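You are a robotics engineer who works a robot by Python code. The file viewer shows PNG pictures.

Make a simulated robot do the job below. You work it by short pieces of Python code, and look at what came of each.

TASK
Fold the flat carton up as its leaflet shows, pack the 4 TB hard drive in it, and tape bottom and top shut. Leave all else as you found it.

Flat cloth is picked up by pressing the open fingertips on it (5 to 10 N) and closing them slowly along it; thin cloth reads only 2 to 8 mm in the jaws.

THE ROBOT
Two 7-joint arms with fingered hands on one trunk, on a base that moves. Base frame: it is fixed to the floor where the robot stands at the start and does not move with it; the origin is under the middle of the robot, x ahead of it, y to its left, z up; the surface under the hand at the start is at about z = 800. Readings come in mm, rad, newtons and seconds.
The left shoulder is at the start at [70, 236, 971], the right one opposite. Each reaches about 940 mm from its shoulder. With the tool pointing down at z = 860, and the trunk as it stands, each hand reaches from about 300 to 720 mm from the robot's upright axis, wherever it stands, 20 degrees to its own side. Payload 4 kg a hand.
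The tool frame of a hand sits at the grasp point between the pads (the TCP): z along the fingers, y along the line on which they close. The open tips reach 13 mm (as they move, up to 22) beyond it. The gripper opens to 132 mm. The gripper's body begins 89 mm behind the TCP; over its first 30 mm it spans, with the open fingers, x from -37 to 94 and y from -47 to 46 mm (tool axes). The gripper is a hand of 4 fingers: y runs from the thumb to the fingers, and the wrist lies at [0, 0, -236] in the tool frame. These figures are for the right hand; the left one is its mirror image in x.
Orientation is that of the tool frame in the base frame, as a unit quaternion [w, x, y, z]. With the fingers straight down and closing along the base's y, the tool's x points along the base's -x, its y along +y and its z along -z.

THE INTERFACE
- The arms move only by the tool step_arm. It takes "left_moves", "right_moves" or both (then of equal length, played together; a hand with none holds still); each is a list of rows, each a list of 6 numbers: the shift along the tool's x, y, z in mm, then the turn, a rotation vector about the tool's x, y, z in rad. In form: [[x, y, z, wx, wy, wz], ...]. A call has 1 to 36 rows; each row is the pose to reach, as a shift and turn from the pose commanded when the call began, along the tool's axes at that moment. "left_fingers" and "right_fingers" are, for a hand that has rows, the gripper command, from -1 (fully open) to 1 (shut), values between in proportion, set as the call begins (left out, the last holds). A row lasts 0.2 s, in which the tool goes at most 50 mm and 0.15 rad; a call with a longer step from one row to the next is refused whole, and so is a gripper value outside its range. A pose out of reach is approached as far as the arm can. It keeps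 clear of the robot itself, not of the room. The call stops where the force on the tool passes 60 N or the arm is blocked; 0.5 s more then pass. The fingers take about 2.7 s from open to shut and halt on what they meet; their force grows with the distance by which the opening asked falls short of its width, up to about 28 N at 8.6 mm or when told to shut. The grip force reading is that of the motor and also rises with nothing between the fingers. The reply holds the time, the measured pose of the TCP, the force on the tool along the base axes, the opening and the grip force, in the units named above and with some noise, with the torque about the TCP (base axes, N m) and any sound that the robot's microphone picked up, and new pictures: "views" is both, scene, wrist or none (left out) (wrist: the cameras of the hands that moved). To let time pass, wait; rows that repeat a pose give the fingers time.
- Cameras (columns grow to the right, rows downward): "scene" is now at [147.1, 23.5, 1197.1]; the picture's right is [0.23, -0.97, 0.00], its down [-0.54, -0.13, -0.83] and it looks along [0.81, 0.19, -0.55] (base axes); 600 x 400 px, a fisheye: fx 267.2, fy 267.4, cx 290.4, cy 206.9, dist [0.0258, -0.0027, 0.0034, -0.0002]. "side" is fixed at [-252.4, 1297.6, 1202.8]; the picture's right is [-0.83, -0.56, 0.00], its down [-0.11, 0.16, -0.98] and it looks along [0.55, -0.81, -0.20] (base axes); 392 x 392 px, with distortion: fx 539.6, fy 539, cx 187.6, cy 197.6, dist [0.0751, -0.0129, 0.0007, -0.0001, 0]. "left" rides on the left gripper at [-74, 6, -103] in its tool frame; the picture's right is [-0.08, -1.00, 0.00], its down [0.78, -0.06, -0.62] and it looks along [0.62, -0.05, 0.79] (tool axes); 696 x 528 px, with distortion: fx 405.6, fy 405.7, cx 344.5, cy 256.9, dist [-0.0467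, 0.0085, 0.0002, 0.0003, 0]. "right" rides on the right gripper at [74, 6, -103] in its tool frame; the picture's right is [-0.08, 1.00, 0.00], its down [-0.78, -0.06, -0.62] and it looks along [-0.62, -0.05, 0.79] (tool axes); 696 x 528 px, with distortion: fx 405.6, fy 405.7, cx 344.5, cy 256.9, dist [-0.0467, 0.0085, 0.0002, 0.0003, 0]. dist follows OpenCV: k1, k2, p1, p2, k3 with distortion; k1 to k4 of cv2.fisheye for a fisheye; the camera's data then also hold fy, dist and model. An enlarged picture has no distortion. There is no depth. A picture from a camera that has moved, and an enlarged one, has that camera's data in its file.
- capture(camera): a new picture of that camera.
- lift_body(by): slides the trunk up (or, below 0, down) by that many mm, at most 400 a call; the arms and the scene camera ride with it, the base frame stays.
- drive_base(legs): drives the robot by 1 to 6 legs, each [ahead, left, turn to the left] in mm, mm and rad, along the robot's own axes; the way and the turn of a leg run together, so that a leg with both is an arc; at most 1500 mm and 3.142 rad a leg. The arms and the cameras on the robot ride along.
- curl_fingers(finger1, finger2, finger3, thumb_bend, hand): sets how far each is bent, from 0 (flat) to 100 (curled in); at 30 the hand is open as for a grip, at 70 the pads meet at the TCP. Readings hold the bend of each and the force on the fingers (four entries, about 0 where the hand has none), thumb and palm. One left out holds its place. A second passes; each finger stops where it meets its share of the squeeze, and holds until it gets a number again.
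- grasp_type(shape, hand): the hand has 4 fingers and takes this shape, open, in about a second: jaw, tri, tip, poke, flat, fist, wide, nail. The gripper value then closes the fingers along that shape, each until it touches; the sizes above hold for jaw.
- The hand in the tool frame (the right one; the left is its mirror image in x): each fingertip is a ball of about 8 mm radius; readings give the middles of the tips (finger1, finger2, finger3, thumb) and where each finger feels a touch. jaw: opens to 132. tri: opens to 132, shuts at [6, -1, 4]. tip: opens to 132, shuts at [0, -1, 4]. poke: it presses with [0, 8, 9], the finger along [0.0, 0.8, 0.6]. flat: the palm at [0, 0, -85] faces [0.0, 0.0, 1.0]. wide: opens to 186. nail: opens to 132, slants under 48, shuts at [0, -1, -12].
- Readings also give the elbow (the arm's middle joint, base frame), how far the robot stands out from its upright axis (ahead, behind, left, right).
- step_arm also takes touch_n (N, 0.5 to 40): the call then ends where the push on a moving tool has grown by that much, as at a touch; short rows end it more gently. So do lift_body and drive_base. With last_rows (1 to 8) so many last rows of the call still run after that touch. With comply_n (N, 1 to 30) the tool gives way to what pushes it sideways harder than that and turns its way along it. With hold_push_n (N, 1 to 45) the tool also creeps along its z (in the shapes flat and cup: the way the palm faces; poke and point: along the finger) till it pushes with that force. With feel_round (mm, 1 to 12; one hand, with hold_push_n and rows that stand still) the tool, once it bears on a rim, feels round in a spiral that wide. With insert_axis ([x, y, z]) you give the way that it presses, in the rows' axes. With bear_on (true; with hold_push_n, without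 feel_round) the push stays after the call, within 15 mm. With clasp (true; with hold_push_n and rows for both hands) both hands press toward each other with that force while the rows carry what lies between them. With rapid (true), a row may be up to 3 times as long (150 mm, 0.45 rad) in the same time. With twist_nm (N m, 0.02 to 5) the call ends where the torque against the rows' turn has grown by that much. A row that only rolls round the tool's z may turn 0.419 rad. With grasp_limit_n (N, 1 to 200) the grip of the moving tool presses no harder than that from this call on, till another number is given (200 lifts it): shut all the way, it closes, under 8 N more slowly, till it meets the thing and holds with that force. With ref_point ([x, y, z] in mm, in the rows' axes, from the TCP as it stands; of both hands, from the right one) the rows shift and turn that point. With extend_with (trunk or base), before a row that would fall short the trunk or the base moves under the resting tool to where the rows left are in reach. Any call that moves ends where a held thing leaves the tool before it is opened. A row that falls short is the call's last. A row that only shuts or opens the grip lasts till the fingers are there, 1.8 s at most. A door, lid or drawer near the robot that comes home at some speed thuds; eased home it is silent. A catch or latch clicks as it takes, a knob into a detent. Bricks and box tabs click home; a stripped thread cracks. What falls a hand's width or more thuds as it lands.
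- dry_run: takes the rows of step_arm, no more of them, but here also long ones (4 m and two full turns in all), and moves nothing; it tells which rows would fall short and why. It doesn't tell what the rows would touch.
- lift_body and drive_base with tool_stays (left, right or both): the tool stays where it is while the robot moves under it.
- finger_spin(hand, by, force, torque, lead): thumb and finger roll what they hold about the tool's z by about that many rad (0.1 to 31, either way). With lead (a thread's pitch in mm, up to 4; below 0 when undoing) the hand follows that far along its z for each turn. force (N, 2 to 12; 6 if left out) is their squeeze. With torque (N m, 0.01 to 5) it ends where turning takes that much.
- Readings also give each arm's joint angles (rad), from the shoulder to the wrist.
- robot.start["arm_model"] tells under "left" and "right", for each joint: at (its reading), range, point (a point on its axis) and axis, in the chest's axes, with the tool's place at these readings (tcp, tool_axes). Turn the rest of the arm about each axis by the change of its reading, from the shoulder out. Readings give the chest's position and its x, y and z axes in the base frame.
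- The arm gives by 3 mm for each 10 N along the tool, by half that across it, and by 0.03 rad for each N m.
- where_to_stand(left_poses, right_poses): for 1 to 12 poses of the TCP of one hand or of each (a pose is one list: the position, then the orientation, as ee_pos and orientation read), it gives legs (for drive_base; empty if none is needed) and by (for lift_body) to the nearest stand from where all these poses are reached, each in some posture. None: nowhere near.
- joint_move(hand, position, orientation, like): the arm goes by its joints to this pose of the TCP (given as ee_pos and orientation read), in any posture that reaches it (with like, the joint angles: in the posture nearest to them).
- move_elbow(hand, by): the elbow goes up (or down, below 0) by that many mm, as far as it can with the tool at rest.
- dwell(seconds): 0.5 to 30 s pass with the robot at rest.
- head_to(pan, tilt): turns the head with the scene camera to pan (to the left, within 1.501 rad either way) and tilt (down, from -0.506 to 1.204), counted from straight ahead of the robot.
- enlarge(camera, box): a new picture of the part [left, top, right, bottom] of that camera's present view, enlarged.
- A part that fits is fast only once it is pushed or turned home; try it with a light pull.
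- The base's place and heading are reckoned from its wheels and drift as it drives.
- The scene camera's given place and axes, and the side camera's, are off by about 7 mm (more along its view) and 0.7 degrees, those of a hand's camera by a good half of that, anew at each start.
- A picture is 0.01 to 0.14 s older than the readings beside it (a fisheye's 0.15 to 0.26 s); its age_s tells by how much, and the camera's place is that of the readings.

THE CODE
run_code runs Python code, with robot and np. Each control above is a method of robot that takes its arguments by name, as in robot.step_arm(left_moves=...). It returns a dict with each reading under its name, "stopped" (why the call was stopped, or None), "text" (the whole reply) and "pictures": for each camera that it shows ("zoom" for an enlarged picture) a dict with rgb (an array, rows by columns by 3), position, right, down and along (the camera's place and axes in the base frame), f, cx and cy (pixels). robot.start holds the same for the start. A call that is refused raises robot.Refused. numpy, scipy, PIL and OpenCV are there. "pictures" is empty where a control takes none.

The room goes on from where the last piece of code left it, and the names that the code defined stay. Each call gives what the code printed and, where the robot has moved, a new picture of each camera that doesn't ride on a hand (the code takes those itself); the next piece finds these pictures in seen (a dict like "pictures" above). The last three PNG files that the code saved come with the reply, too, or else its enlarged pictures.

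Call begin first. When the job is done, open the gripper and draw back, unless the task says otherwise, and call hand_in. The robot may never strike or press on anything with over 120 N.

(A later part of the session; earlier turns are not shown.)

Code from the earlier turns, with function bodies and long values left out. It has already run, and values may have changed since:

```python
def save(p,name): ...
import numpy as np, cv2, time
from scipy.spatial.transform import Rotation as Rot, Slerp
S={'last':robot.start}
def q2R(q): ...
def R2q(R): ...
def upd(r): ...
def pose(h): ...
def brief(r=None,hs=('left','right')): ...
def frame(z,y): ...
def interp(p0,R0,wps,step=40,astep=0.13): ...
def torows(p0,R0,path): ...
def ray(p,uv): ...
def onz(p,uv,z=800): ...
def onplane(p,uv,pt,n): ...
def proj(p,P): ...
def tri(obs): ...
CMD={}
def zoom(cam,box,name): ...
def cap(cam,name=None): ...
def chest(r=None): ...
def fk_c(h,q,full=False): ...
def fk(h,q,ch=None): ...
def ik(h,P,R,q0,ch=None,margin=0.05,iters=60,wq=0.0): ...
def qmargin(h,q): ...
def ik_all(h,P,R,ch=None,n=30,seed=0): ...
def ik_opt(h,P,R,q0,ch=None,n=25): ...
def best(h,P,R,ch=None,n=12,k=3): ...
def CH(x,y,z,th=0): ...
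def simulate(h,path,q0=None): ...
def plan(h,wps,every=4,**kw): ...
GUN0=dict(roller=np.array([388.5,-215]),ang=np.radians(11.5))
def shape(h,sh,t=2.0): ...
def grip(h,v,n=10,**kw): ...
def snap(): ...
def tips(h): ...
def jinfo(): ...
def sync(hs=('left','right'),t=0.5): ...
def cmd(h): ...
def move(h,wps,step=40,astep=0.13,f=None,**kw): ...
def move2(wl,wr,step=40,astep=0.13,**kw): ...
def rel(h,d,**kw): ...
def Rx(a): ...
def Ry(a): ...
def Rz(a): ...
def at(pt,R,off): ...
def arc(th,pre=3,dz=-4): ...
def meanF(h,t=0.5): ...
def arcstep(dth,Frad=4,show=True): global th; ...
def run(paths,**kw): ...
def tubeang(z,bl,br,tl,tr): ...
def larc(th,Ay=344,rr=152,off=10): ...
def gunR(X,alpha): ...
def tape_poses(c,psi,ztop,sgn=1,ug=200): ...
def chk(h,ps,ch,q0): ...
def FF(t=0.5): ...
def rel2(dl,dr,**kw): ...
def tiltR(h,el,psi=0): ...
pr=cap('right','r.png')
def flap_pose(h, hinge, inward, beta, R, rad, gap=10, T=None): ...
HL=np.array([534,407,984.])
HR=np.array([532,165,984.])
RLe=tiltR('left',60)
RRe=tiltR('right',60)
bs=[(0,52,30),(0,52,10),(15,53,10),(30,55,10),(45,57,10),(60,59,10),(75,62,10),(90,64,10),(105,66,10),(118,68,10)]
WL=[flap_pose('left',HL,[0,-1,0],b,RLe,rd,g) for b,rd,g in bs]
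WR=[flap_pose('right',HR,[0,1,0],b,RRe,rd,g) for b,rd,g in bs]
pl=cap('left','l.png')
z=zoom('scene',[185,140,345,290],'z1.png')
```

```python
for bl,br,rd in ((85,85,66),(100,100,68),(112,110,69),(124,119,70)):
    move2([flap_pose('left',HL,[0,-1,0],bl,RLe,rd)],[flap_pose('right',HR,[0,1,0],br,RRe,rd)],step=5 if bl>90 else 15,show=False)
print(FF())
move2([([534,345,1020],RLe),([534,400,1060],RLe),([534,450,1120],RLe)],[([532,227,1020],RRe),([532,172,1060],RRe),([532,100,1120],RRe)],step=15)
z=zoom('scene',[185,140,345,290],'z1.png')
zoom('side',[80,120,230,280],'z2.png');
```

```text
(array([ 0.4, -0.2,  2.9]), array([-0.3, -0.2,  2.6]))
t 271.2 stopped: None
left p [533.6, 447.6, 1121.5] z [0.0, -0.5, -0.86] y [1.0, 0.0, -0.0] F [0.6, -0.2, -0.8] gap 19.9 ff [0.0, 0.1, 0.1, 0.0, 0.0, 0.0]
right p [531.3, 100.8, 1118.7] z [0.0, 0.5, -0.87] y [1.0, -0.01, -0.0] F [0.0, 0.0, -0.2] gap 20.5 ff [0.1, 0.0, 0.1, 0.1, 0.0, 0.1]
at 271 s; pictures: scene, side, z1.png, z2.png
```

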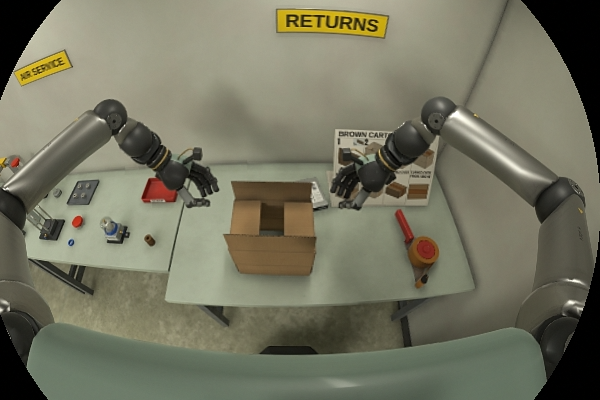

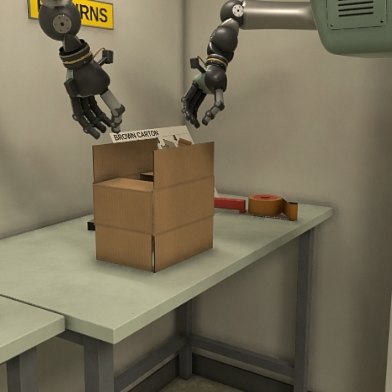

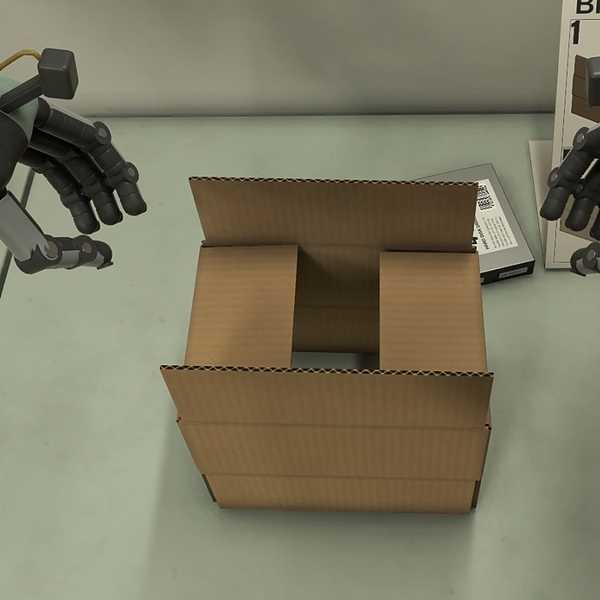

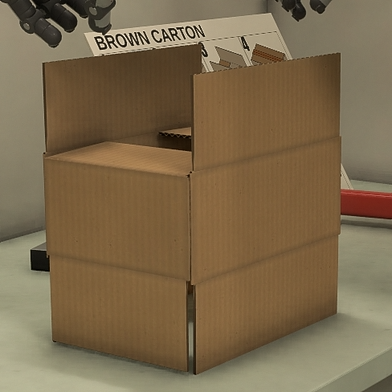

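```python
def holdL(c,ztop,el=50,dy=0,dx=0):
    e=np.radians(el); R=frame([0,-np.cos(e),-np.sin(e)],[0,np.sin(e),-np.cos(e)])
    return (np.array([c[0]+dx,c[1]+dy,ztop+10]),R)
for ztop in (987,901):
 for bx,by,zc in ((0,240,1440),(-100,240,1440),(-100,320,1440),(-100,320,1320),(-160,320,1320),(-100,400,1320)):
  for sgn in (1,-1):
    c=(560,320); ps=tape_poses(c,180,ztop,sgn); ch=CH(bx,by,zc)
    q0=[0.8,1.0,-1.0,2.0,-0.4,0.6,2.2 if sgn>0 else -1.0]
    print(ztop,bx,by,zc,sgn,*chk('right',ps,ch,q0))
```

```text
987 0 240 1440 1 [0.5, 0.71, 0.76, 0.34, 0.48, 0.52] [0.4, 0.8, -1.1, 2.0, -0.3, 0.4, 1.7] [187.0, -221.0, 1202.0]
987 0 240 1440 -1 [0.52, 0.75, 0.75, 0.34, 0.48, 0.51] [0.5, 0.8, -1.2, 2.0, -0.3, 0.4, -1.5] [199.0, -227.0, 1214.0]
987 -100 240 1440 1 [-1, -1, 0.93, 0.59, 0.71, 0.79] [0.6, 0.7, -1.1, 1.7, -0.4, 0.5, 1.7] [145.0, -191.0, 1212.0]
987 -100 240 1440 -1 [-1, -1, 0.95, 0.58, 0.71, 0.79] [0.7, 0.7, -1.3, 1.7, -0.3, 0.5, -1.3] [156.0, -197.0, 1226.0]
987 -100 320 1440 1 [-1, -1, 1.01, 0.56, 0.69, 0.77] [0.6, 0.9, -1.2, 1.7, -0.3, 0.7, 1.8] [123.0, -160.0, 1245.0]
987 -100 320 1440 -1 [-1, -1, 1.11, 0.56, 0.68, 0.76] [0.7, 0.9, -1.2, 1.8, -0.3, 0.7, -1.4] [127.0, -162.0, 1251.0]
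987 -100 320 1320 1 [-1, -1, 0.92, 0.33, 0.4, 0.52] [0.6, 0.9, -0.9, 2.0, -0.5, 0.6, 2.0] [118.0, -178.0, 1146.0]
987 -100 320 1320 -1 [-1, -1, 0.92, 0.33, 0.4, 0.52] [0.7, 1.0, -1.1, 2.0, -0.3, 0.6, -1.1] [127.0, -187.0, 1169.0]
987 -160 320 1320 1 [-1, -1, 0.91, 0.52, 0.58, 0.73] [0.8, 0.8, -1.0, 1.8, -0.5, 0.7, 2.0] [98.0, -157.0, 1155.0]
987 -160 320 1320 -1 [-1, -1, 1.06, 0.52, 0.58, 0.72] [0.9, 0.9, -1.2, 1.8, -0.3, 0.7, -1.1] [106.0, -167.0, 1183.0]
987 -100 400 1320 1 [-1, -1, 0.93, 0.36, 0.43, 0.55] [0.5, 1.1, -0.8, 2.0, -0.5, 0.8, 2.0] [80.0, -133.0, 1174.0]
987 -100 400 1320 -1 [-1, -1, 0.95, 0.35, 0.42, 0.54] [0.7, 1.1, -1.0, 2.0, -0.3, 0.8, -1.1] [87.0, -141.0, 1200.0]
901 0 240 1440 1 [-1, 0.52, 0.96, 0.58, 0.76, 0.76] [0.4, 0.7, -1.3, 1.8, -0.3, 0.5, 1.5] [192.0, -200.0, 1186.0]
901 0 240 1440 -1 [-1, 0.54, 0.95, 0.57, 0.75, 0.76] [0.5, 0.7, -1.3, 1.8, -0.2, 0.5, -1.6] [200.0, -202.0, 1192.0]
901 -100 240 1440 1 [-1, -1, 0.83, 0.81, 0.98, 0.98] [0.6, 0.6, -1.2, 1.5, -0.4, 0.7, 1.6] [146.0, -162.0, 1191.0]
901 -100 240 1440 -1 [-1, -1, 0.86, 0.81, 0.98, 1.0] [0.6, 0.6, -1.3, 1.5, -0.2, 0.7, -1.5] [156.0, -167.0, 1202.0]
901 -100 320 1440 1 [-1, -1, 0.98, 0.79, 0.96, 1.02] [0.6, 0.7, -1.2, 1.5, -0.4, 0.8, 1.6] [127.0, -128.0, 1214.0]
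901 -100 320 1440 -1 [-1, -1, 1.0, 0.78, 0.95, 1.01] [0.6, 0.8, -1.3, 1.5, -0.3, 0.8, -1.5] [136.0, -132.0, 1224.0]
901 -100 320 1320 1 [-1, -1, 1.0, 0.48, 0.6, 0.69] [0.6, 0.9, -1.0, 1.8, -0.4, 0.6, 1.8] [117.0, -165.0, 1127.0]
901 -100 320 1320 -1 [-1, -1, 1.04, 0.48, 0.59, 0.68] [0.7, 0.9, -1.2, 1.8, -0.3, 0.7, -1.3] [125.0, -171.0, 1142.0]
901 -160 320 1320 1 [-1, -1, 0.97, 0.67, 0.77, 0.89] [0.7, 0.8, -1.1, 1.6, -0.4, 0.7, 1.8] [98.0, -142.0, 1134.0]
901 -160 320 1320 -1 [-1, -1, 1.0, 0.66, 0.76, 0.88] [0.9, 0.8, -1.3, 1.6, -0.2, 0.8, -1.2] [108.0, -149.0, 1156.0]
901 -100 400 1320 1 [-1, -1, 0.98, 0.51, 0.62, 0.71] [0.6, 1.0, -1.1, 1.8, -0.4, 0.8, 1.8] [92.0, -122.0, 1164.0]
901 -100 400 1320 -1 [-1, -1, 1.02, 0.51, 0.62, 0.71] [0.7, 1.1, -1.2, 1.8, -0.3, 0.8, -1.3] [99.0, -126.0, 1177.0]
at 271 s; pictures: none, as the robot has not moved
```

```python
Rd=frame([0,0,-1],[1,0,0])
move2([([520,560,1150],RLe)],[([470,200,1140],RRe)],rf=0.4)
path=interp(*CMD['right'],[([449,287,1120],Rd),([449,287,1040],Rd)])
C0=np.array([534,287,0]); C1=np.array([540,305,0])
def yawpose(f): return (C0+(C1-C0)*f+Rz(91*f)@np.array([-85,0,0])+[0,0,1043],Rz(91*f)@Rd)
path2=[yawpose(f) for f in np.linspace(0,1,10)]
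print(robot.dry_run(right_moves=torows(*CMD['right'],path+path2))['text'])
for q,e,el in simulate('right',path+path2)[::3]: print(np.round(q,2).tolist(),round(e,3),el)
```

```text
t 272.4 stopped: None
left p [519.9, 557.0, 1148.7] z [-0.0, -0.5, -0.86] y [1.0, 0.0, -0.0] F [-0.3, -0.4, 0.9] gap 19.9 ff [0.0, 0.0, 0.0, 0.0, 0.0, 0.0]
right p [470.5, 197.2, 1143.2] z [0.0, 0.5, -0.87] y [1.0, -0.0, -0.0] F [-0.7, -0.8, 0.6] gap 39.2 ff [0.0, 0.0, 0.0, 0.0, 0.1, 0.1]
right hand would fall short: row 3, 4, 5, 6, 7, 8 (row 3: joint 5, 7 at its end (1 is at the shoulder); short by 5.0 mm and 0.035 rad; another posture of the arm reaches the last pose; with extend_with the robot looks for a place from which the rows are in reach)
right fingertips at the last pose, as now bent (base frame): [[518.0, 248.0, 1039.0], [541.0, 248.0, 1039.0], [564.0, 248.0, 1039.0], [542.0, 190.0, 1040.0]]
[1.39, 0.62, -1.42, 1.96, -1.26, -0.02, 2.88] 0.0 [ 368.6 -174.2 1400.8]
[1.54, 0.23, -1.6, 1.68, -1.42, 0.02, 2.95] 0.101 [ 416.4  -48.3 1438.7]
[1.4, 0.07, -1.69, 1.49, -1.42, -0.12, 2.95] 0.071 [ 414.5    7.9 1390.3]
[1.47, 0.13, -1.74, 1.62, -1.4, -0.11, 2.71] 0.0 [ 417.3  -12.1 1409.5]
[1.52, 0.19, -1.81, 1.6, -1.33, -0.06, 2.1] 0.0 [ 417.5  -33.5 1426.9]
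[1.58, 0.17, -1.89, 1.47, -1.25, 0.04, 1.46] 0.0 [ 418.9  -27.4 1444.5]
at 272 s; pictures: scene, side
```

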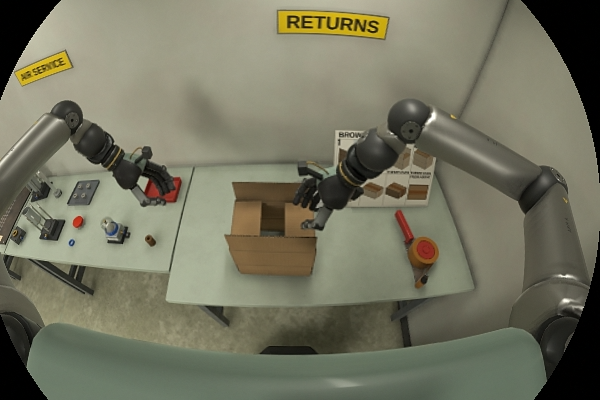

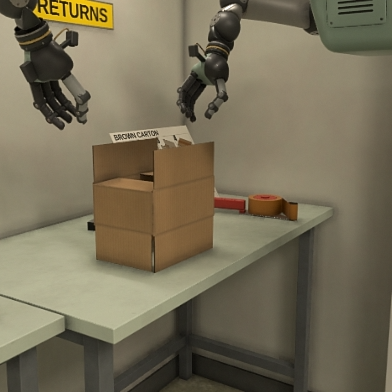

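```python
Rd=frame([0,0.15,-1],[-1,0,0])
wp=[([470,170,1150],frame([0,0.4,-1],[0,1,0])),([460,200,1150],frame([0,0.3,-1],[-1,0,0])),([449,287,1110],Rd)]
path=interp(*CMD['right'],wp+[([449,287,1040],Rd)],step=100,astep=0.4)
path2=[yawpose(f) for f in np.linspace(0,1,10)]
t=robot.dry_run(right_moves=torows(*CMD['right'],path+path2))['text']; print(t)
if 'fall short' not in t:
    move('right',wp); sync(); pr=cap('right','r.png'); print(tips('right'))
```

```text
right hand would fall short: row 12, 13, 14, 15, 16, 17, 18, 19, 20 (row 12: joint 5, 7 at its end (1 is at the shoulder); short by 5.0 mm and 2.601 rad; another posture of the arm reaches the last pose; with extend_with the robot looks for a place from which the rows are in reach)
right fingertips at the last pose, as now bent (base frame): [[564.0, 193.0, 1035.0], [541.0, 192.0, 1039.0], [518.0, 193.0, 1042.0], [540.0, 250.0, 1040.0]]
at 272 s; pictures: scene, side
```

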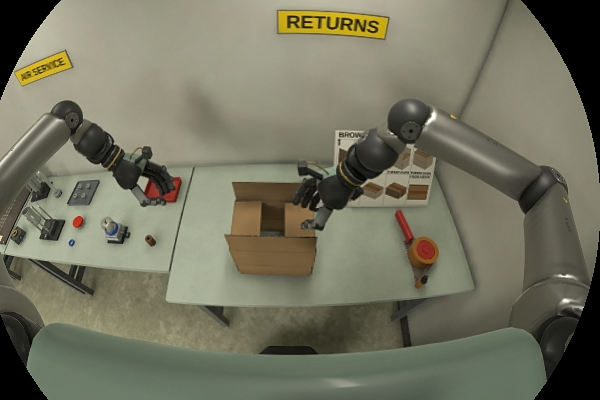

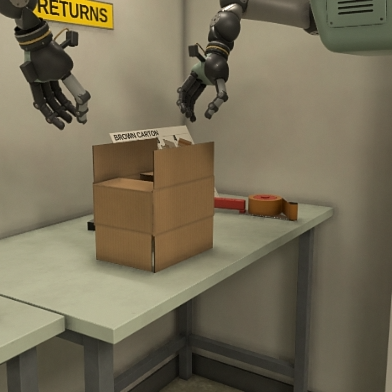

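```python
move('right',wp[:1]); move('right',wp[1:]); sync(); pr=cap('right','r.png'); print(tips('right'))
path=interp(*CMD['right'],[([449,287,1040],Rd)])
print(robot.dry_run(right_moves=torows(*CMD['right'],path+path2))['text'])
```

```text
t 275.5 stopped: None
right p [468.5, 171.0, 1150.8] z [-0.0, 0.37, -0.93] y [-0.0, 0.93, 0.37] F [0.2, 0.0, 0.2] gap 39.2 ff [0.0, 0.0, 0.0, 0.0, 0.0, 0.0]
t 279.2 stopped: None
right p [450.4, 286.7, 1108.5] z [0.0, 0.15, -0.99] y [-1.0, 0.0, -0.0] F [1.2, 0.5, 0.3] gap 39.2 ff [0.1, 0.0, 0.0, 0.1, 0.0, 0.1]
[[ 422.3  265.  1101.3]
 [ 422.1  288.3 1104.3]
 [ 422.6  310.2 1108. ]
 [ 479.4  287.5 1106.1]]
every row is in reach
right fingertips at the last pose, as now bent (base frame): [[563.0, 193.0, 1036.0], [540.0, 192.0, 1039.0], [517.0, 193.0, 1043.0], [539.0, 250.0, 1040.0]]
at 280 s; pictures: scene, side, r.png
```

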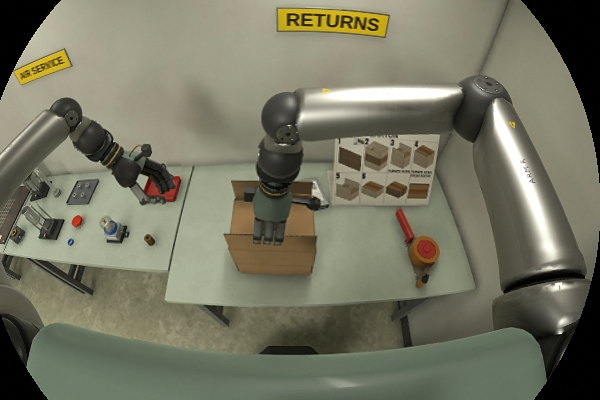

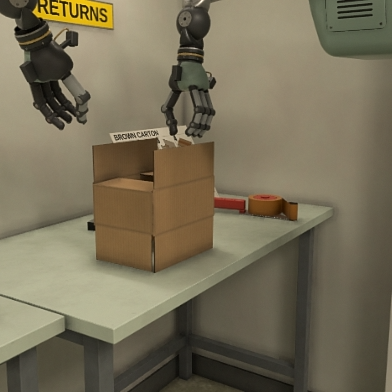

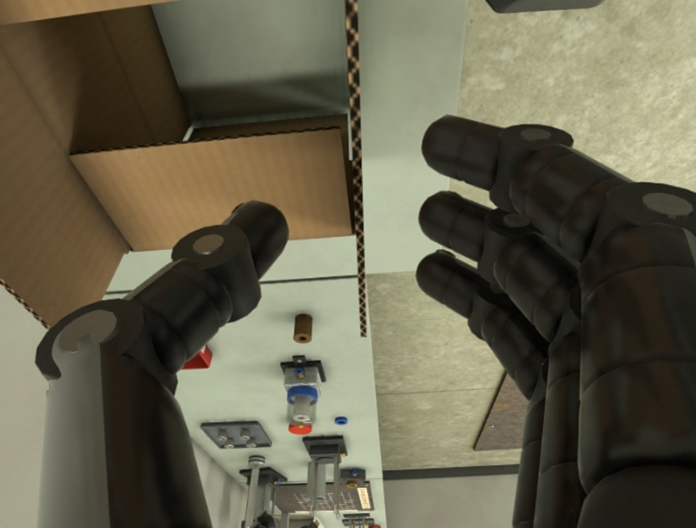

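```python
print(onz(pr,[(351,5),(363,335)],1071))
move('right',[([448,287,1040],Rd)],step=15)
r=grip('right',1,8,grasp_limit_n=10); brief(r,('right',)); print(r['right_grip_force'])
```

```text
[[ 443.4  231.9 1071. ]
 [ 447.2  402.3 1071. ]]
t 281.2 stopped: None
right p [447.8, 287.2, 1040.0] z [-0.0, 0.15, -0.99] y [-1.0, -0.0, 0.0] F [-0.4, 0.7, 0.4] gap 39.2 ff [0.0, 0.1, 0.1, 0.0, 0.0, 0.0]
t 284.7 stopped: None
right p [448.2, 287.4, 1040.0] z [-0.0, 0.15, -0.99] y [-1.0, -0.0, 0.0] F [0.1, -0.4, -0.6] gap 0.0 ff [2.8, 3.2, 3.0, 0.0, 9.1, 0.0]
9.7
at 285 s; pictures: scene, side
```

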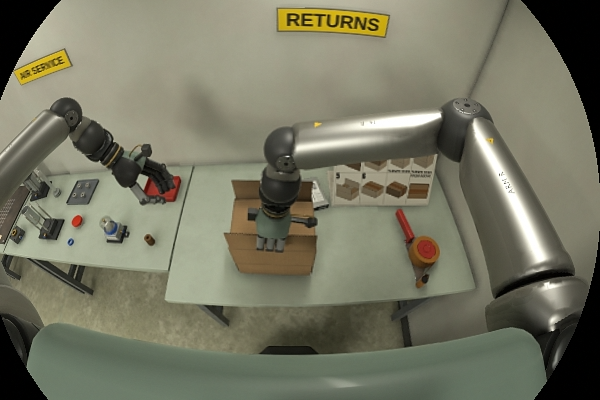

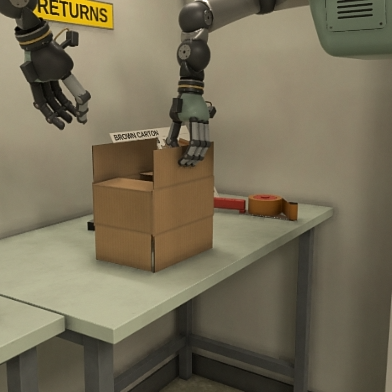

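```python
if S['last']['right_finger_gap']<8 and S['last']['right_grip_force']>4:
    run({'right':[yawpose(f) for f in np.linspace(0,1,30)]})
    z=zoom('scene',[185,130,345,290],'z1.png')
```

```text
t 291.9 stopped: None
right p [541.0, 220.9, 1044.3] z [-0.15, -0.0, -0.99] y [0.02, -1.0, 0.0] F [0.5, -0.6, -1.2] gap 0.0 ff [3.1, 3.5, 2.6, 0.0, 9.1, 0.0]
at 292 s; pictures: scene, side, z1.png
```

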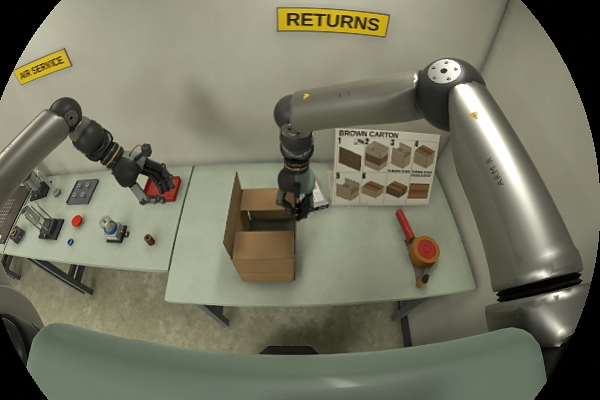

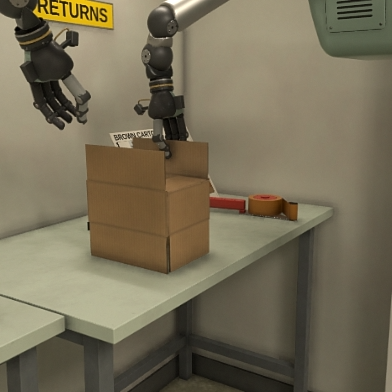

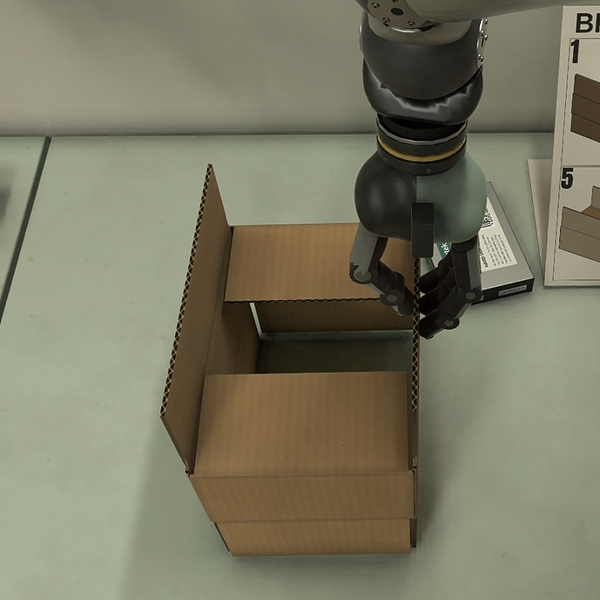

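```python
rel('right',[0,0,-3],show=False)
grip('right',0.4,6,grasp_limit_n=200)
rel('right',[0,0,70],step=15)
move('right',[([520,130,1130],frame([0,0.3,-1],[-1,0,0]))])
move('right',[([530,120,1130],frame([0,0.4,-1],[0,1,0])),([540,120,1100],RRe)],f=0.7)
z=zoom('scene',[185,130,345,290],'z1.png')
pr=cap('right','r.png')
move('left',[([540,490,1100],RLe)]); pl=cap('left','l.png')
```

```text
t 296.6 stopped: None
right p [539.7, 220.0, 1111.2] z [-0.15, -0.0, -0.99] y [0.02, -1.0, 0.0] F [0.2, 0.2, 0.3] gap 38.9 ff [0.0, 0.0, 0.0, 0.0, 0.1, 0.0]
t 299.8 stopped: None
right p [518.0, 130.0, 1130.3] z [-0.01, 0.28, -0.96] y [-1.0, 0.0, 0.01] F [-0.5, 0.1, 0.3] gap 38.9 ff [0.0, 0.0, 0.0, 0.0, 0.1, 0.0]
DRY: right hand would fall short: row 26 (row 26: joint 3, 7 at its end (1 is at the shoulder); short by 1.0 mm and 0.419 rad; another posture of the arm reaches the last pose; with extend_with the robot looks for a place from which the rows are in reach)
right fingertips at the last pose, as now bent (base frame): [[567.0, 143.0, 1108.0], [567.0, 123.0, 1097.0], [567.0, 103.0, 1086.0], [510.0, 122.0, 1099.0]]
Traceback (most recent call last):
  File "code59", line 6, in <module>
    move('right',[([530,120,1130],frame([0,0.4,-1],[0,1,0])),([540,120,1100],RRe)],f=0.7)
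    ~~~~^^^^^^^^^^^^^^^^^^^^^^^^^^^^^^^^^^^^^^^^^^^^^^^^^^^^^^^^^^^^^^^^^^^^^^^^^^^^^^^^^
  File "code23", line 33, in move
    return run({h:path},**kw)
  File "code32", line 6, in run
    r=_run(paths,**kw)
  File "code23", line 17, in run
    if 'would fall short' in t: print('DRY:',t); raise RuntimeError('out of reach')
                                                 ^^^^^^^^^^^^^^^^^^^^^^^^^^^^^^^^^^
RuntimeError: out of reach
at 300 s; pictures: scene, side
```

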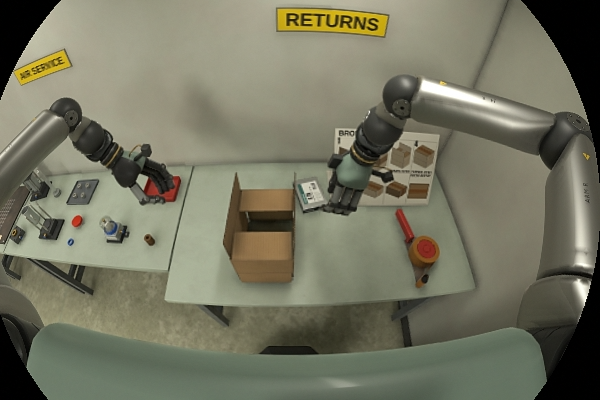

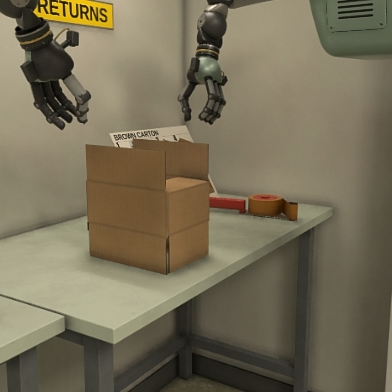

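```python
def _run(paths,check=True,show=True,lf=None,rf=None,**kw):
    paths={h:list(p) for h,p in paths.items()}; hs=list(paths); r=None
    while paths[hs[0]]:
        n=min(36,len(paths[hs[0]]))
        for h in hs:
            for i in range(n):
                if np.linalg.norm(Rot.from_matrix(CMD[h][1].T@paths[h][i][1]).as_rotvec())>2.4: n=max(1,i); break
        a={}; last={}
        for h in hs:
            ch,paths[h]=paths[h][:n],paths[h][n:]; a[h+'_moves']=torows(*CMD[h],ch); last[h]=ch[-1]
        if check:
            t=robot.dry_run(**a)['text']
            if 'would fall short' in t: print('DRY:',t); raise RuntimeError('out of reach')
        if lf is not None: a['left_fingers']=lf
        if rf is not None: a['right_fingers']=rf
        r=upd(robot.step_arm(**a,**kw))
        for h in hs: CMD[h]=last[h]
        if r['stopped'] or 'hold_push_n' in kw or 'comply_n' in kw:
            for h in hs: CMD[h]=(pose(h)[0],CMD[h][1] if np.linalg.norm(Rot.from_matrix(CMD[h][1].T@pose(h)[1]).as_rotvec())<0.02 else pose(h)[1])
        if r['stopped']: break
    if show: brief(r,hs)
    return r
def tiltB(h,el):
    s=1 if h=='left' else -1; e=np.radians(el)
    return frame([0,-s*np.cos(e),-np.sin(e)],[0,-s*np.sin(e),np.cos(e)])
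move2([([540,490,1100],tiltB('left',55))],[([540,120,1100],tiltB('right',55))],lf=0.85,rf=0.85)
sync(); jinfo()
z=zoom('scene',[185,130,345,290],'z1.png')
pr=cap('right','r.png'); pl=cap('left','l.png')
```

```text
t 303.6 stopped: None
left p [540.7, 490.4, 1099.8] z [0.0, -0.57, -0.82] y [-0.0, -0.82, 0.57] F [0.2, 0.7, -0.2] gap 9.4 ff [0.0, 0.1, 0.2, 0.1, 0.0, 0.0]
right p [538.4, 121.5, 1101.6] z [-0.01, 0.57, -0.82] y [-0.0, 0.82, 0.57] F [-0.6, -0.5, -0.5] gap 11.2 ff [0.1, 0.1, 0.1, 0.0, 0.1, 0.0]
left q [1.524, 1.061, -1.747, 1.616, -1.004, 0.475, 0.632] elbow [265.0, 759.6, 1432.0]
right q [1.44, 0.855, -1.637, 1.731, -0.951, 0.281, 0.909] elbow [318.7, -242.2, 1412.1]
at 304 s; pictures: scene, side, z1.png, r.png, l.png
```

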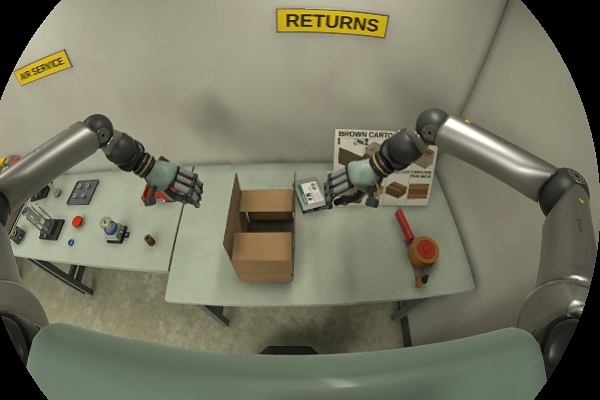

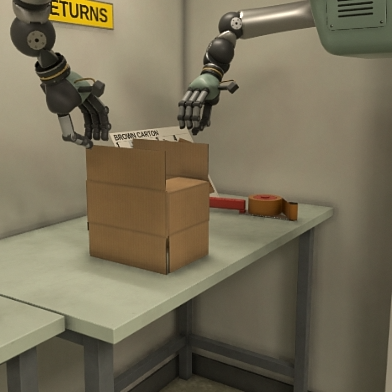

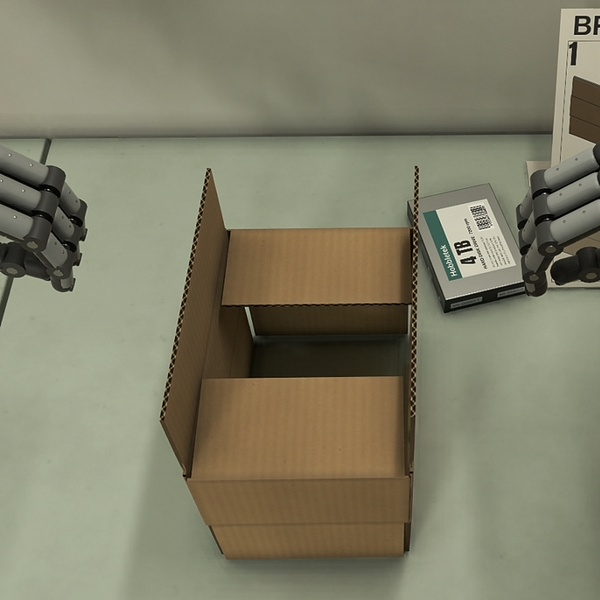

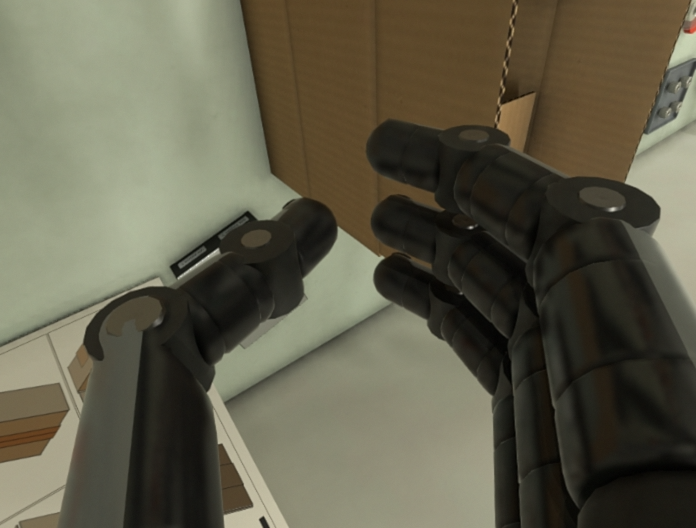

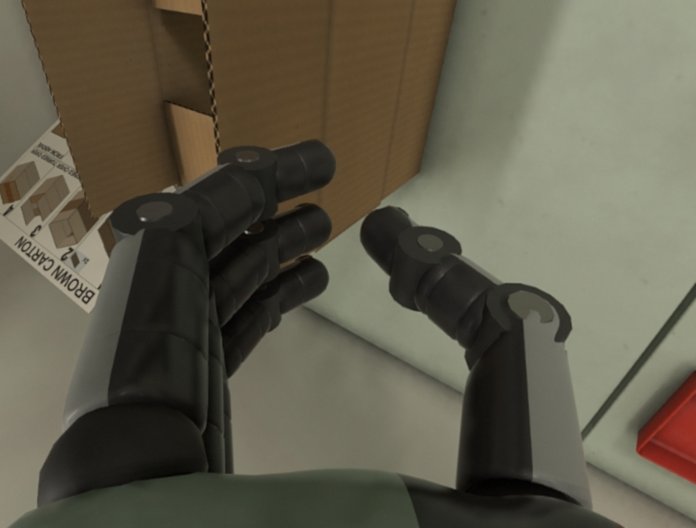

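```python
print('flap tops',onz(z,[(162,419),(209,169),(414,416),(417,167)],1071))
print('short hinges',onz(z,[(192,476),(405,476),(231,229),(410,228)],987))
print('bottom',onz(z,[(226,559),(404,556)],799))
print(onz(pl,[(205,5),(217,140)],1071),onz(pr,[(515,3),(498,125)],1071))
```

```text
flap tops [[ 426.1  399.1 1071. ]
 [ 656.6  394.6 1071. ]
 [ 428.6  226.6 1071. ]
 [ 659.1  222.3 1071. ]]
short hinges [[421.3 393.3 987. ]
 [421.6 232.3 987. ]
 [660.7 389.2 987. ]
 [662.1 227.2 987. ]]
bottom [[422.2 396.3 799. ]
 [425.3 232.2 799. ]]
[[ 487.3  398.9 1071. ]
 [ 542.6  397.1 1071. ]] [[ 487.7  232.3 1071. ]
 [ 539.2  232.6 1071. ]]
at 304 s; pictures: none, as the robot has not moved
```

```python
HL=np.array([541,396,988.]); HR=np.array([541,226,988.])
RLb=tiltB('left',55); RRb=tiltB('right',55)
bs=[(0,55,28),(0,55,10),(15,55,10),(30,56,10),(45,57,10),(60,58,10),(72,58,10),(82,58,10),(88,58,10)]
WL=[flap_pose('left',HL,[0,-1,0],b,RLb,rd,g) for b,rd,g in bs]; WR=[flap_pose('right',HR,[0,1,0],b,RRb,rd,g) for b,rd,g in bs]
t=robot.dry_run(left_moves=torows(*CMD['left'],WL),right_moves=torows(*CMD['right'],WR))['text']; print(t)
move2(WL[:1],WR[:1],show=False)
for i in range(1,len(bs)):
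    move2([WL[i]],[WR[i]],step=5,show=False); a,c=FF(); print(bs[i][0],a,c,S['last']['left_finger forces'],S['last']['right_finger forces'])
    if max(np.linalg.norm(a),np.linalg.norm(c))>14: break
z=zoom('scene',[185,130,345,290],'z1.png')
zoom('side',[70,120,230,280],'z2.png');
```

```text
every row is in reach
left fingertips at the last pose, as now bent (base frame): [[518.0, 328.0, 1017.0], [541.0, 328.0, 1017.0], [564.0, 329.0, 1016.0], [541.0, 352.0, 1002.0]]
right fingertips at the last pose, as now bent (base frame): [[519.0, 293.0, 1013.0], [542.0, 293.0, 1013.0], [565.0, 293.0, 1013.0], [542.0, 270.0, 999.0]]
0 [-0.5  1.4  0.1] [ 0.2 -1.4 -0.2] [0.7, 0.2, 0.6, 0.1, 0.0, 0.0] [0.5, 0.8, 0.5, 0.1, 0.0, 0.0]
15 [-0.2  4.4  0.4] [ 0.2 -4.1 -0.7] [1.3, 1.3, 1.5, 0.1, 0.0, 0.1] [1.5, 1.1, 1.2, 0.0, 0.0, 0.0]
30 [-0.1  6.4  0.7] [ 0.  -7.   0.5] [2.5, 1.8, 1.4, 0.0, 0.1, 0.0] [2.4, 1.9, 1.6, 0.0, 0.1, 0.0]
45 [-0.   4.4  2.4] [-0.6 -5.6  1.7] [1.8, 1.5, 1.8, 0.1, 0.0, 0.1] [1.7, 1.6, 1.8, 0.0, 0.1, 0.0]
60 [1.1 6.5 4.6] [-0.5 -7.2  5.4] [0.0, 0.0, 0.1, 0.0, 7.2, 0.0] [0.0, 0.0, 0.0, 0.1, 7.9, 0.0]
72 [0.2 4.7 5.1] [-0.6 -5.   5.4] [0.0, 0.0, 0.0, 0.0, 6.4, 0.1] [0.1, 0.0, 0.0, 0.1, 6.7, 0.0]
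82 [0.4 4.  5.8] [-0.6 -3.3  5.9] [0.0, 0.1, 0.0, 0.1, 6.0, 0.0] [0.0, 0.0, 0.1, 0.0, 5.7, 0.0]
88 [0.3 2.7 5.1] [ 0.7 -2.3  5.1] [0.0, 0.0, 0.0, 0.0, 5.0, 0.0] [0.1, 0.1, 0.0, 0.1, 5.3, 0.0]
at 319 s; pictures: scene, side, z1.png, z2.png
```

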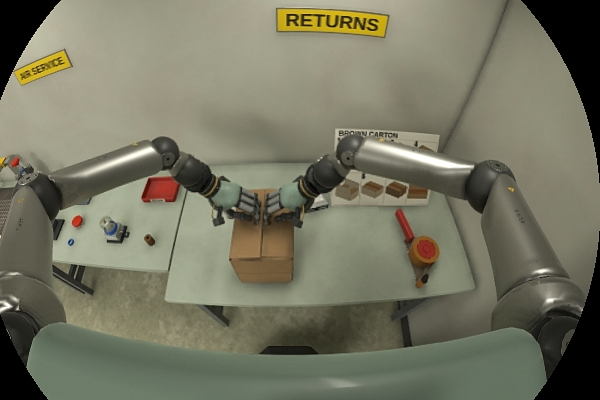

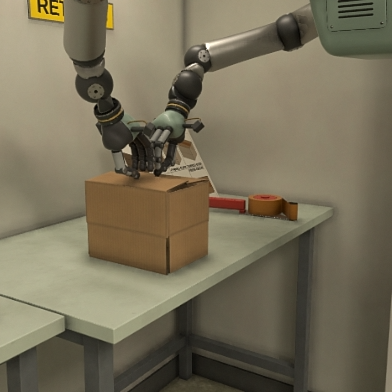

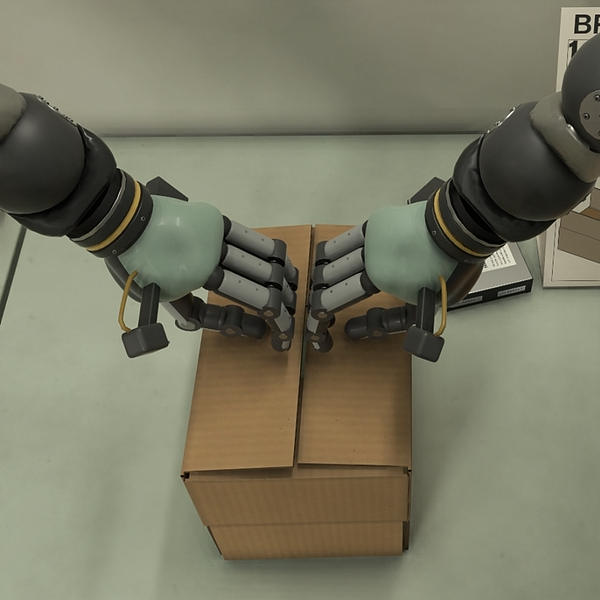

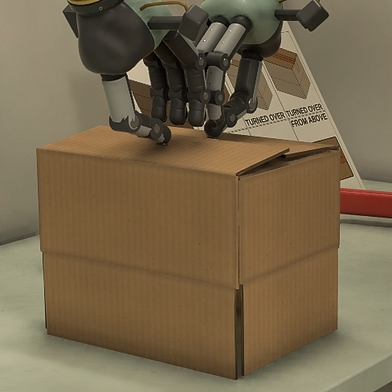

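```python
for i in range(7):
    rel2([0,0,-2],[0,0,-2],show=False); a,c=FF(); print(a,c,tips('left')[3],tips('right')[3])
    if max(a[2],c[2])>11: break
z=zoom('scene',[185,130,345,290],'z1.png')
zoom('side',[70,120,230,280],'z2.png');
```

```text
[0.8 2.4 4.3] [ 0.4 -2.4  4.8] [ 541.8  351.1 1003.2] [542.3 270.3 999.9]
[-0.8  1.8  4.6] [-0.1 -2.5  6.1] [ 541.9  348.4 1002.3] [542.4 269.6 999.5]
[0.8 1.4 4.4] [ 0.9 -2.6  9.1] [ 540.7  350.3 1000.7] [542.1 271.5 998.8]
[-0.8  3.   6.5] [ 1.2 -3.1 11.5] [541.4 351.7 998.3] [541.8 269.1 998.7]
at 323 s; pictures: scene, side, z1.png, z2.png
```

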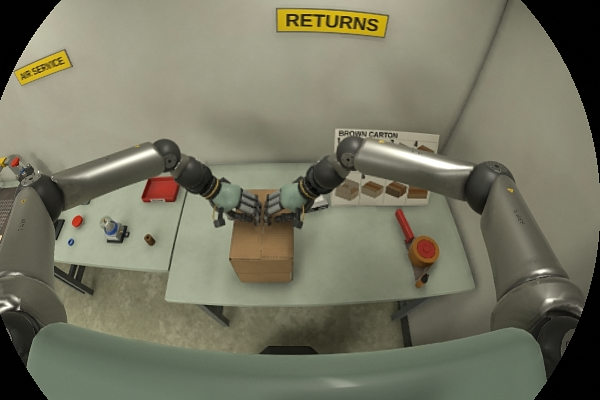

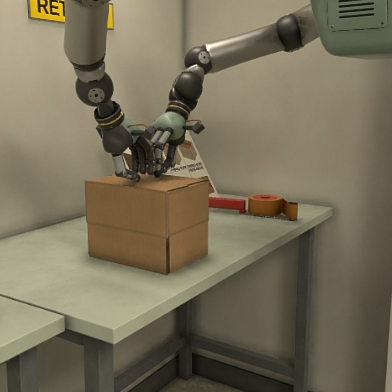

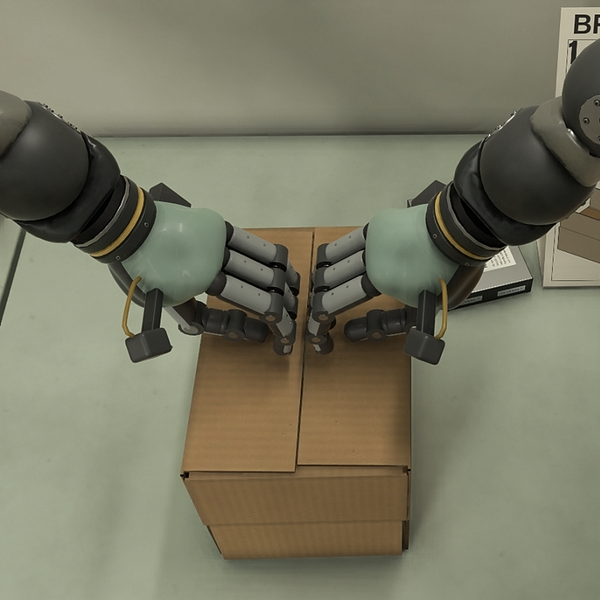

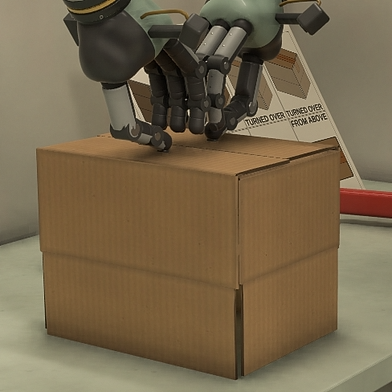

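```python
rel2([0,0,-2],[0,0,0],show=False)
print(FF(1)); robot.dwell(seconds=20); print(FF(1))
ws=[(80,58,10),(65,58,12),(50,58,14),(40,58,40)]
move2([flap_pose('left',HL,[0,-1,0],b,RLb,rd,g) for b,rd,g in ws],[flap_pose('right',HR,[0,1,0],b,RRb,rd,g) for b,rd,g in ws],step=6,stop_ok=True)
move2([([540,470,1120],RLb)],[([540,130,1120],RRb)])
z=zoom('scene',[185,130,345,290],'z1.png')
zoom('side',[70,120,230,280],'z2.png');
```

```text
(array([0.2, 2.8, 8.5]), array([ 0.9, -2.3, 11.2]))
(array([-0.1,  2.8,  9.3]), array([ 1.3, -2.7, 11. ]))
t 349.5 stopped: None
left p [541.6, 396.3, 1067.2] z [-0.0, -0.57, -0.82] y [0.0, -0.82, 0.57] F [-0.3, -0.5, -0.6] gap 10.1 ff [0.0, 0.0, 0.1, 0.0, 0.0, 0.0]
right p [541.3, 227.4, 1065.4] z [0.0, 0.58, -0.82] y [0.01, 0.82, 0.58] F [0.1, 0.3, -0.1] gap 10.9 ff [0.0, 0.0, 0.0, 0.0, 0.0, 0.0]
t 350.5 stopped: None
left p [543.8, 470.3, 1126.4] z [-0.0, -0.57, -0.82] y [0.0, -0.82, 0.57] F [0.2, -0.8, 0.0] gap 10.1 ff [0.0, 0.0, 0.0, 0.0, 0.0, 0.1]
right p [543.0, 125.3, 1122.1] z [0.0, 0.58, -0.82] y [0.01, 0.82, 0.58] F [0.6, -0.2, 0.1] gap 10.9 ff [0.0, 0.0, 0.1, 0.1, 0.1, 0.0]
at 350 s; pictures: scene, side, z1.png, z2.png
```

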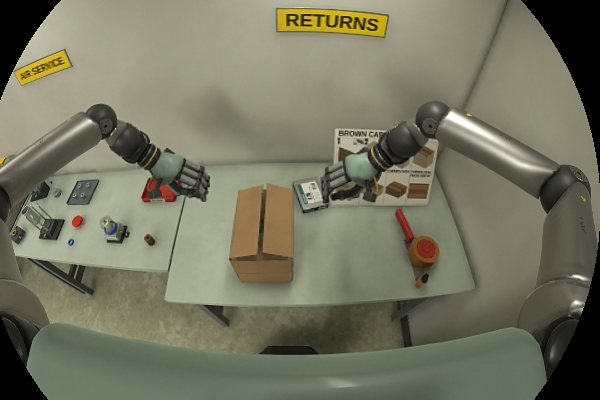

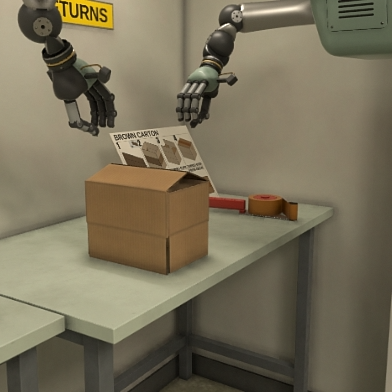

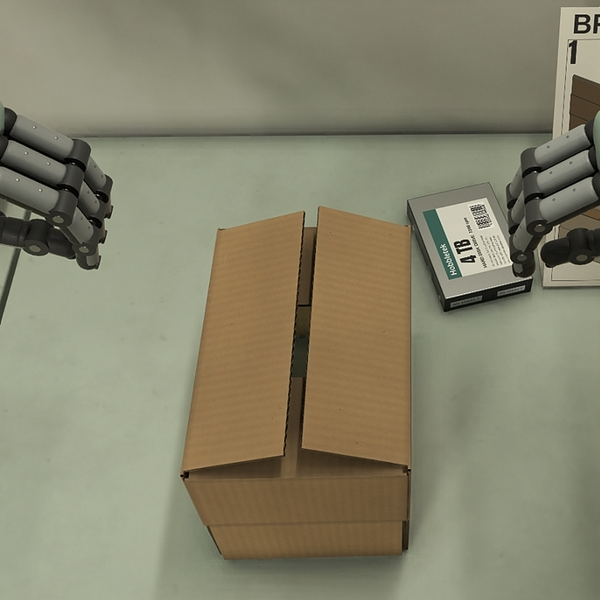

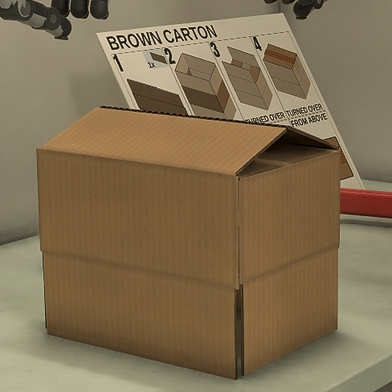

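```python
r=upd(robot.lift_body(by=-90,tool_stays='both')); sync(); print(r['chest position'])
a=GUN0['ang']; U0=np.array([np.cos(a),np.sin(a),0]); V0=np.array([np.sin(a),-np.cos(a),0])
RG=frame([0,0,-1],V0)
PG=np.array([388.5,-215,0])+198*U0+32*V0; print(PG)
wp=[([520,0,1080],frame([0,0,-1],[-1,0.3,0])),([560,-150,1000],RG),([PG[0],PG[1],920],RG)]
plan('right',wp+[([PG[0],PG[1],835],RG)],every=5)
```

```text
[6.1, 235.5, 1356.0]
[ 588.9 -206.9    0. ]
[1.65, 0.84, -1.58, 1.75, -1.15, 0.41, 0.91] 0.0 [ 327.9 -238.6 1375. ]
[1.8, 0.75, -1.76, 1.7, -1.34, 0.4, 0.27] 0.0 [ 342.8 -215.2 1412. ]
[1.89, 0.75, -1.9, 1.83, -1.4, 0.2, -0.21] 0.0 [ 337.9 -214.9 1432.8]
[1.9, 0.81, -2.01, 1.77, -1.34, 0.18, -0.99] 0.001 [ 324.6 -232.1 1427.3]
[1.91, 0.84, -2.12, 1.68, -1.25, 0.19, -1.76] 0.001 [ 315.6 -242.7 1423.4]
[1.92, 0.85, -2.25, 1.57, -1.16, 0.23, -2.53] 0.001 [ 312.4 -246.4 1421.1]
[1.65, 0.75, -2.34, 1.17, -0.92, 0.31, -2.84] 0.0 [ 343.  -222.1 1355.4]
[1.51, 0.69, -2.34, 1.05, -0.82, 0.32, -2.84] 0.0 [ 353.6 -204.8 1316.9]
right hand would fall short: row 26, 27, 28, 29, 30, 31 (row 26: joint 5, 7 at its end (1 is at the shoulder); short by 1.0 mm and 0.593 rad; another posture of the arm reaches the last pose; with extend_with the robot looks for a place from which the rows are in reach)
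right fingertips at the last pose, as now bent (base frame): [[615.0, -216.0, 830.0], [592.0, -221.0, 830.0], [569.0, -225.0, 830.0], [586.0, -193.0, 832.0]]
at 353 s; pictures: scene, side
```

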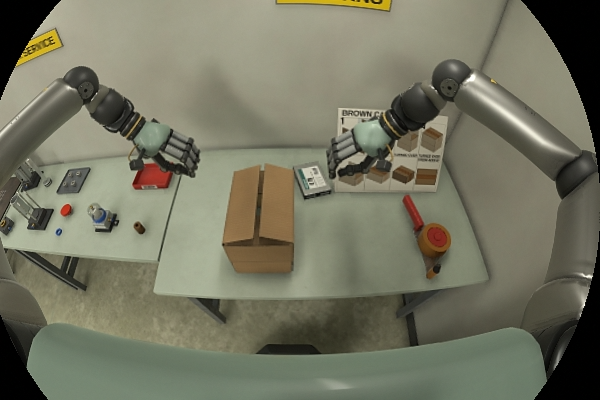

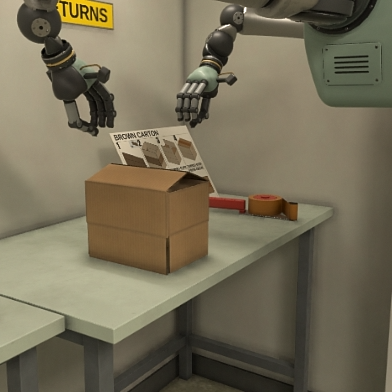

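```python
RG=frame([0,0,-1],-V0)
wp=[([520,0,1080],frame([0,0.2,-1],-V0)),([560,-150,1000],RG),([PG[0],PG[1],910],RG)]
move('right',wp,f=0.25); sync(); jinfo(); print(tips('right'))
pr=cap('right','r.png')
zg=zoom('scene',[385,180,480,290],'z1.png')
```

```text
t 356.5 stopped: None
right p [590.1, -205.4, 909.1] z [0.0, 0.0, -1.0] y [-0.2, 0.98, 0.0] F [0.0, -0.6, 0.7] gap 48.3 ff [0.1, 0.0, 0.0, 0.0, 0.1, 0.0]
left q [1.714, 1.058, -1.655, 1.689, -1.197, 0.552, 0.756] elbow [263.4, 758.8, 1380.8]
right q [1.604, 0.817, -2.129, 1.175, -1.072, 0.216, 0.209] elbow [327.8, -235.1, 1350.1]
[[ 561.3 -177.8  903.8]
 [ 584.2 -173.8  903.6]
 [ 606.1 -169.4  904.3]
 [ 597.8 -238.4  904.6]]
at 357 s; pictures: scene, side, r.png, z1.png
```

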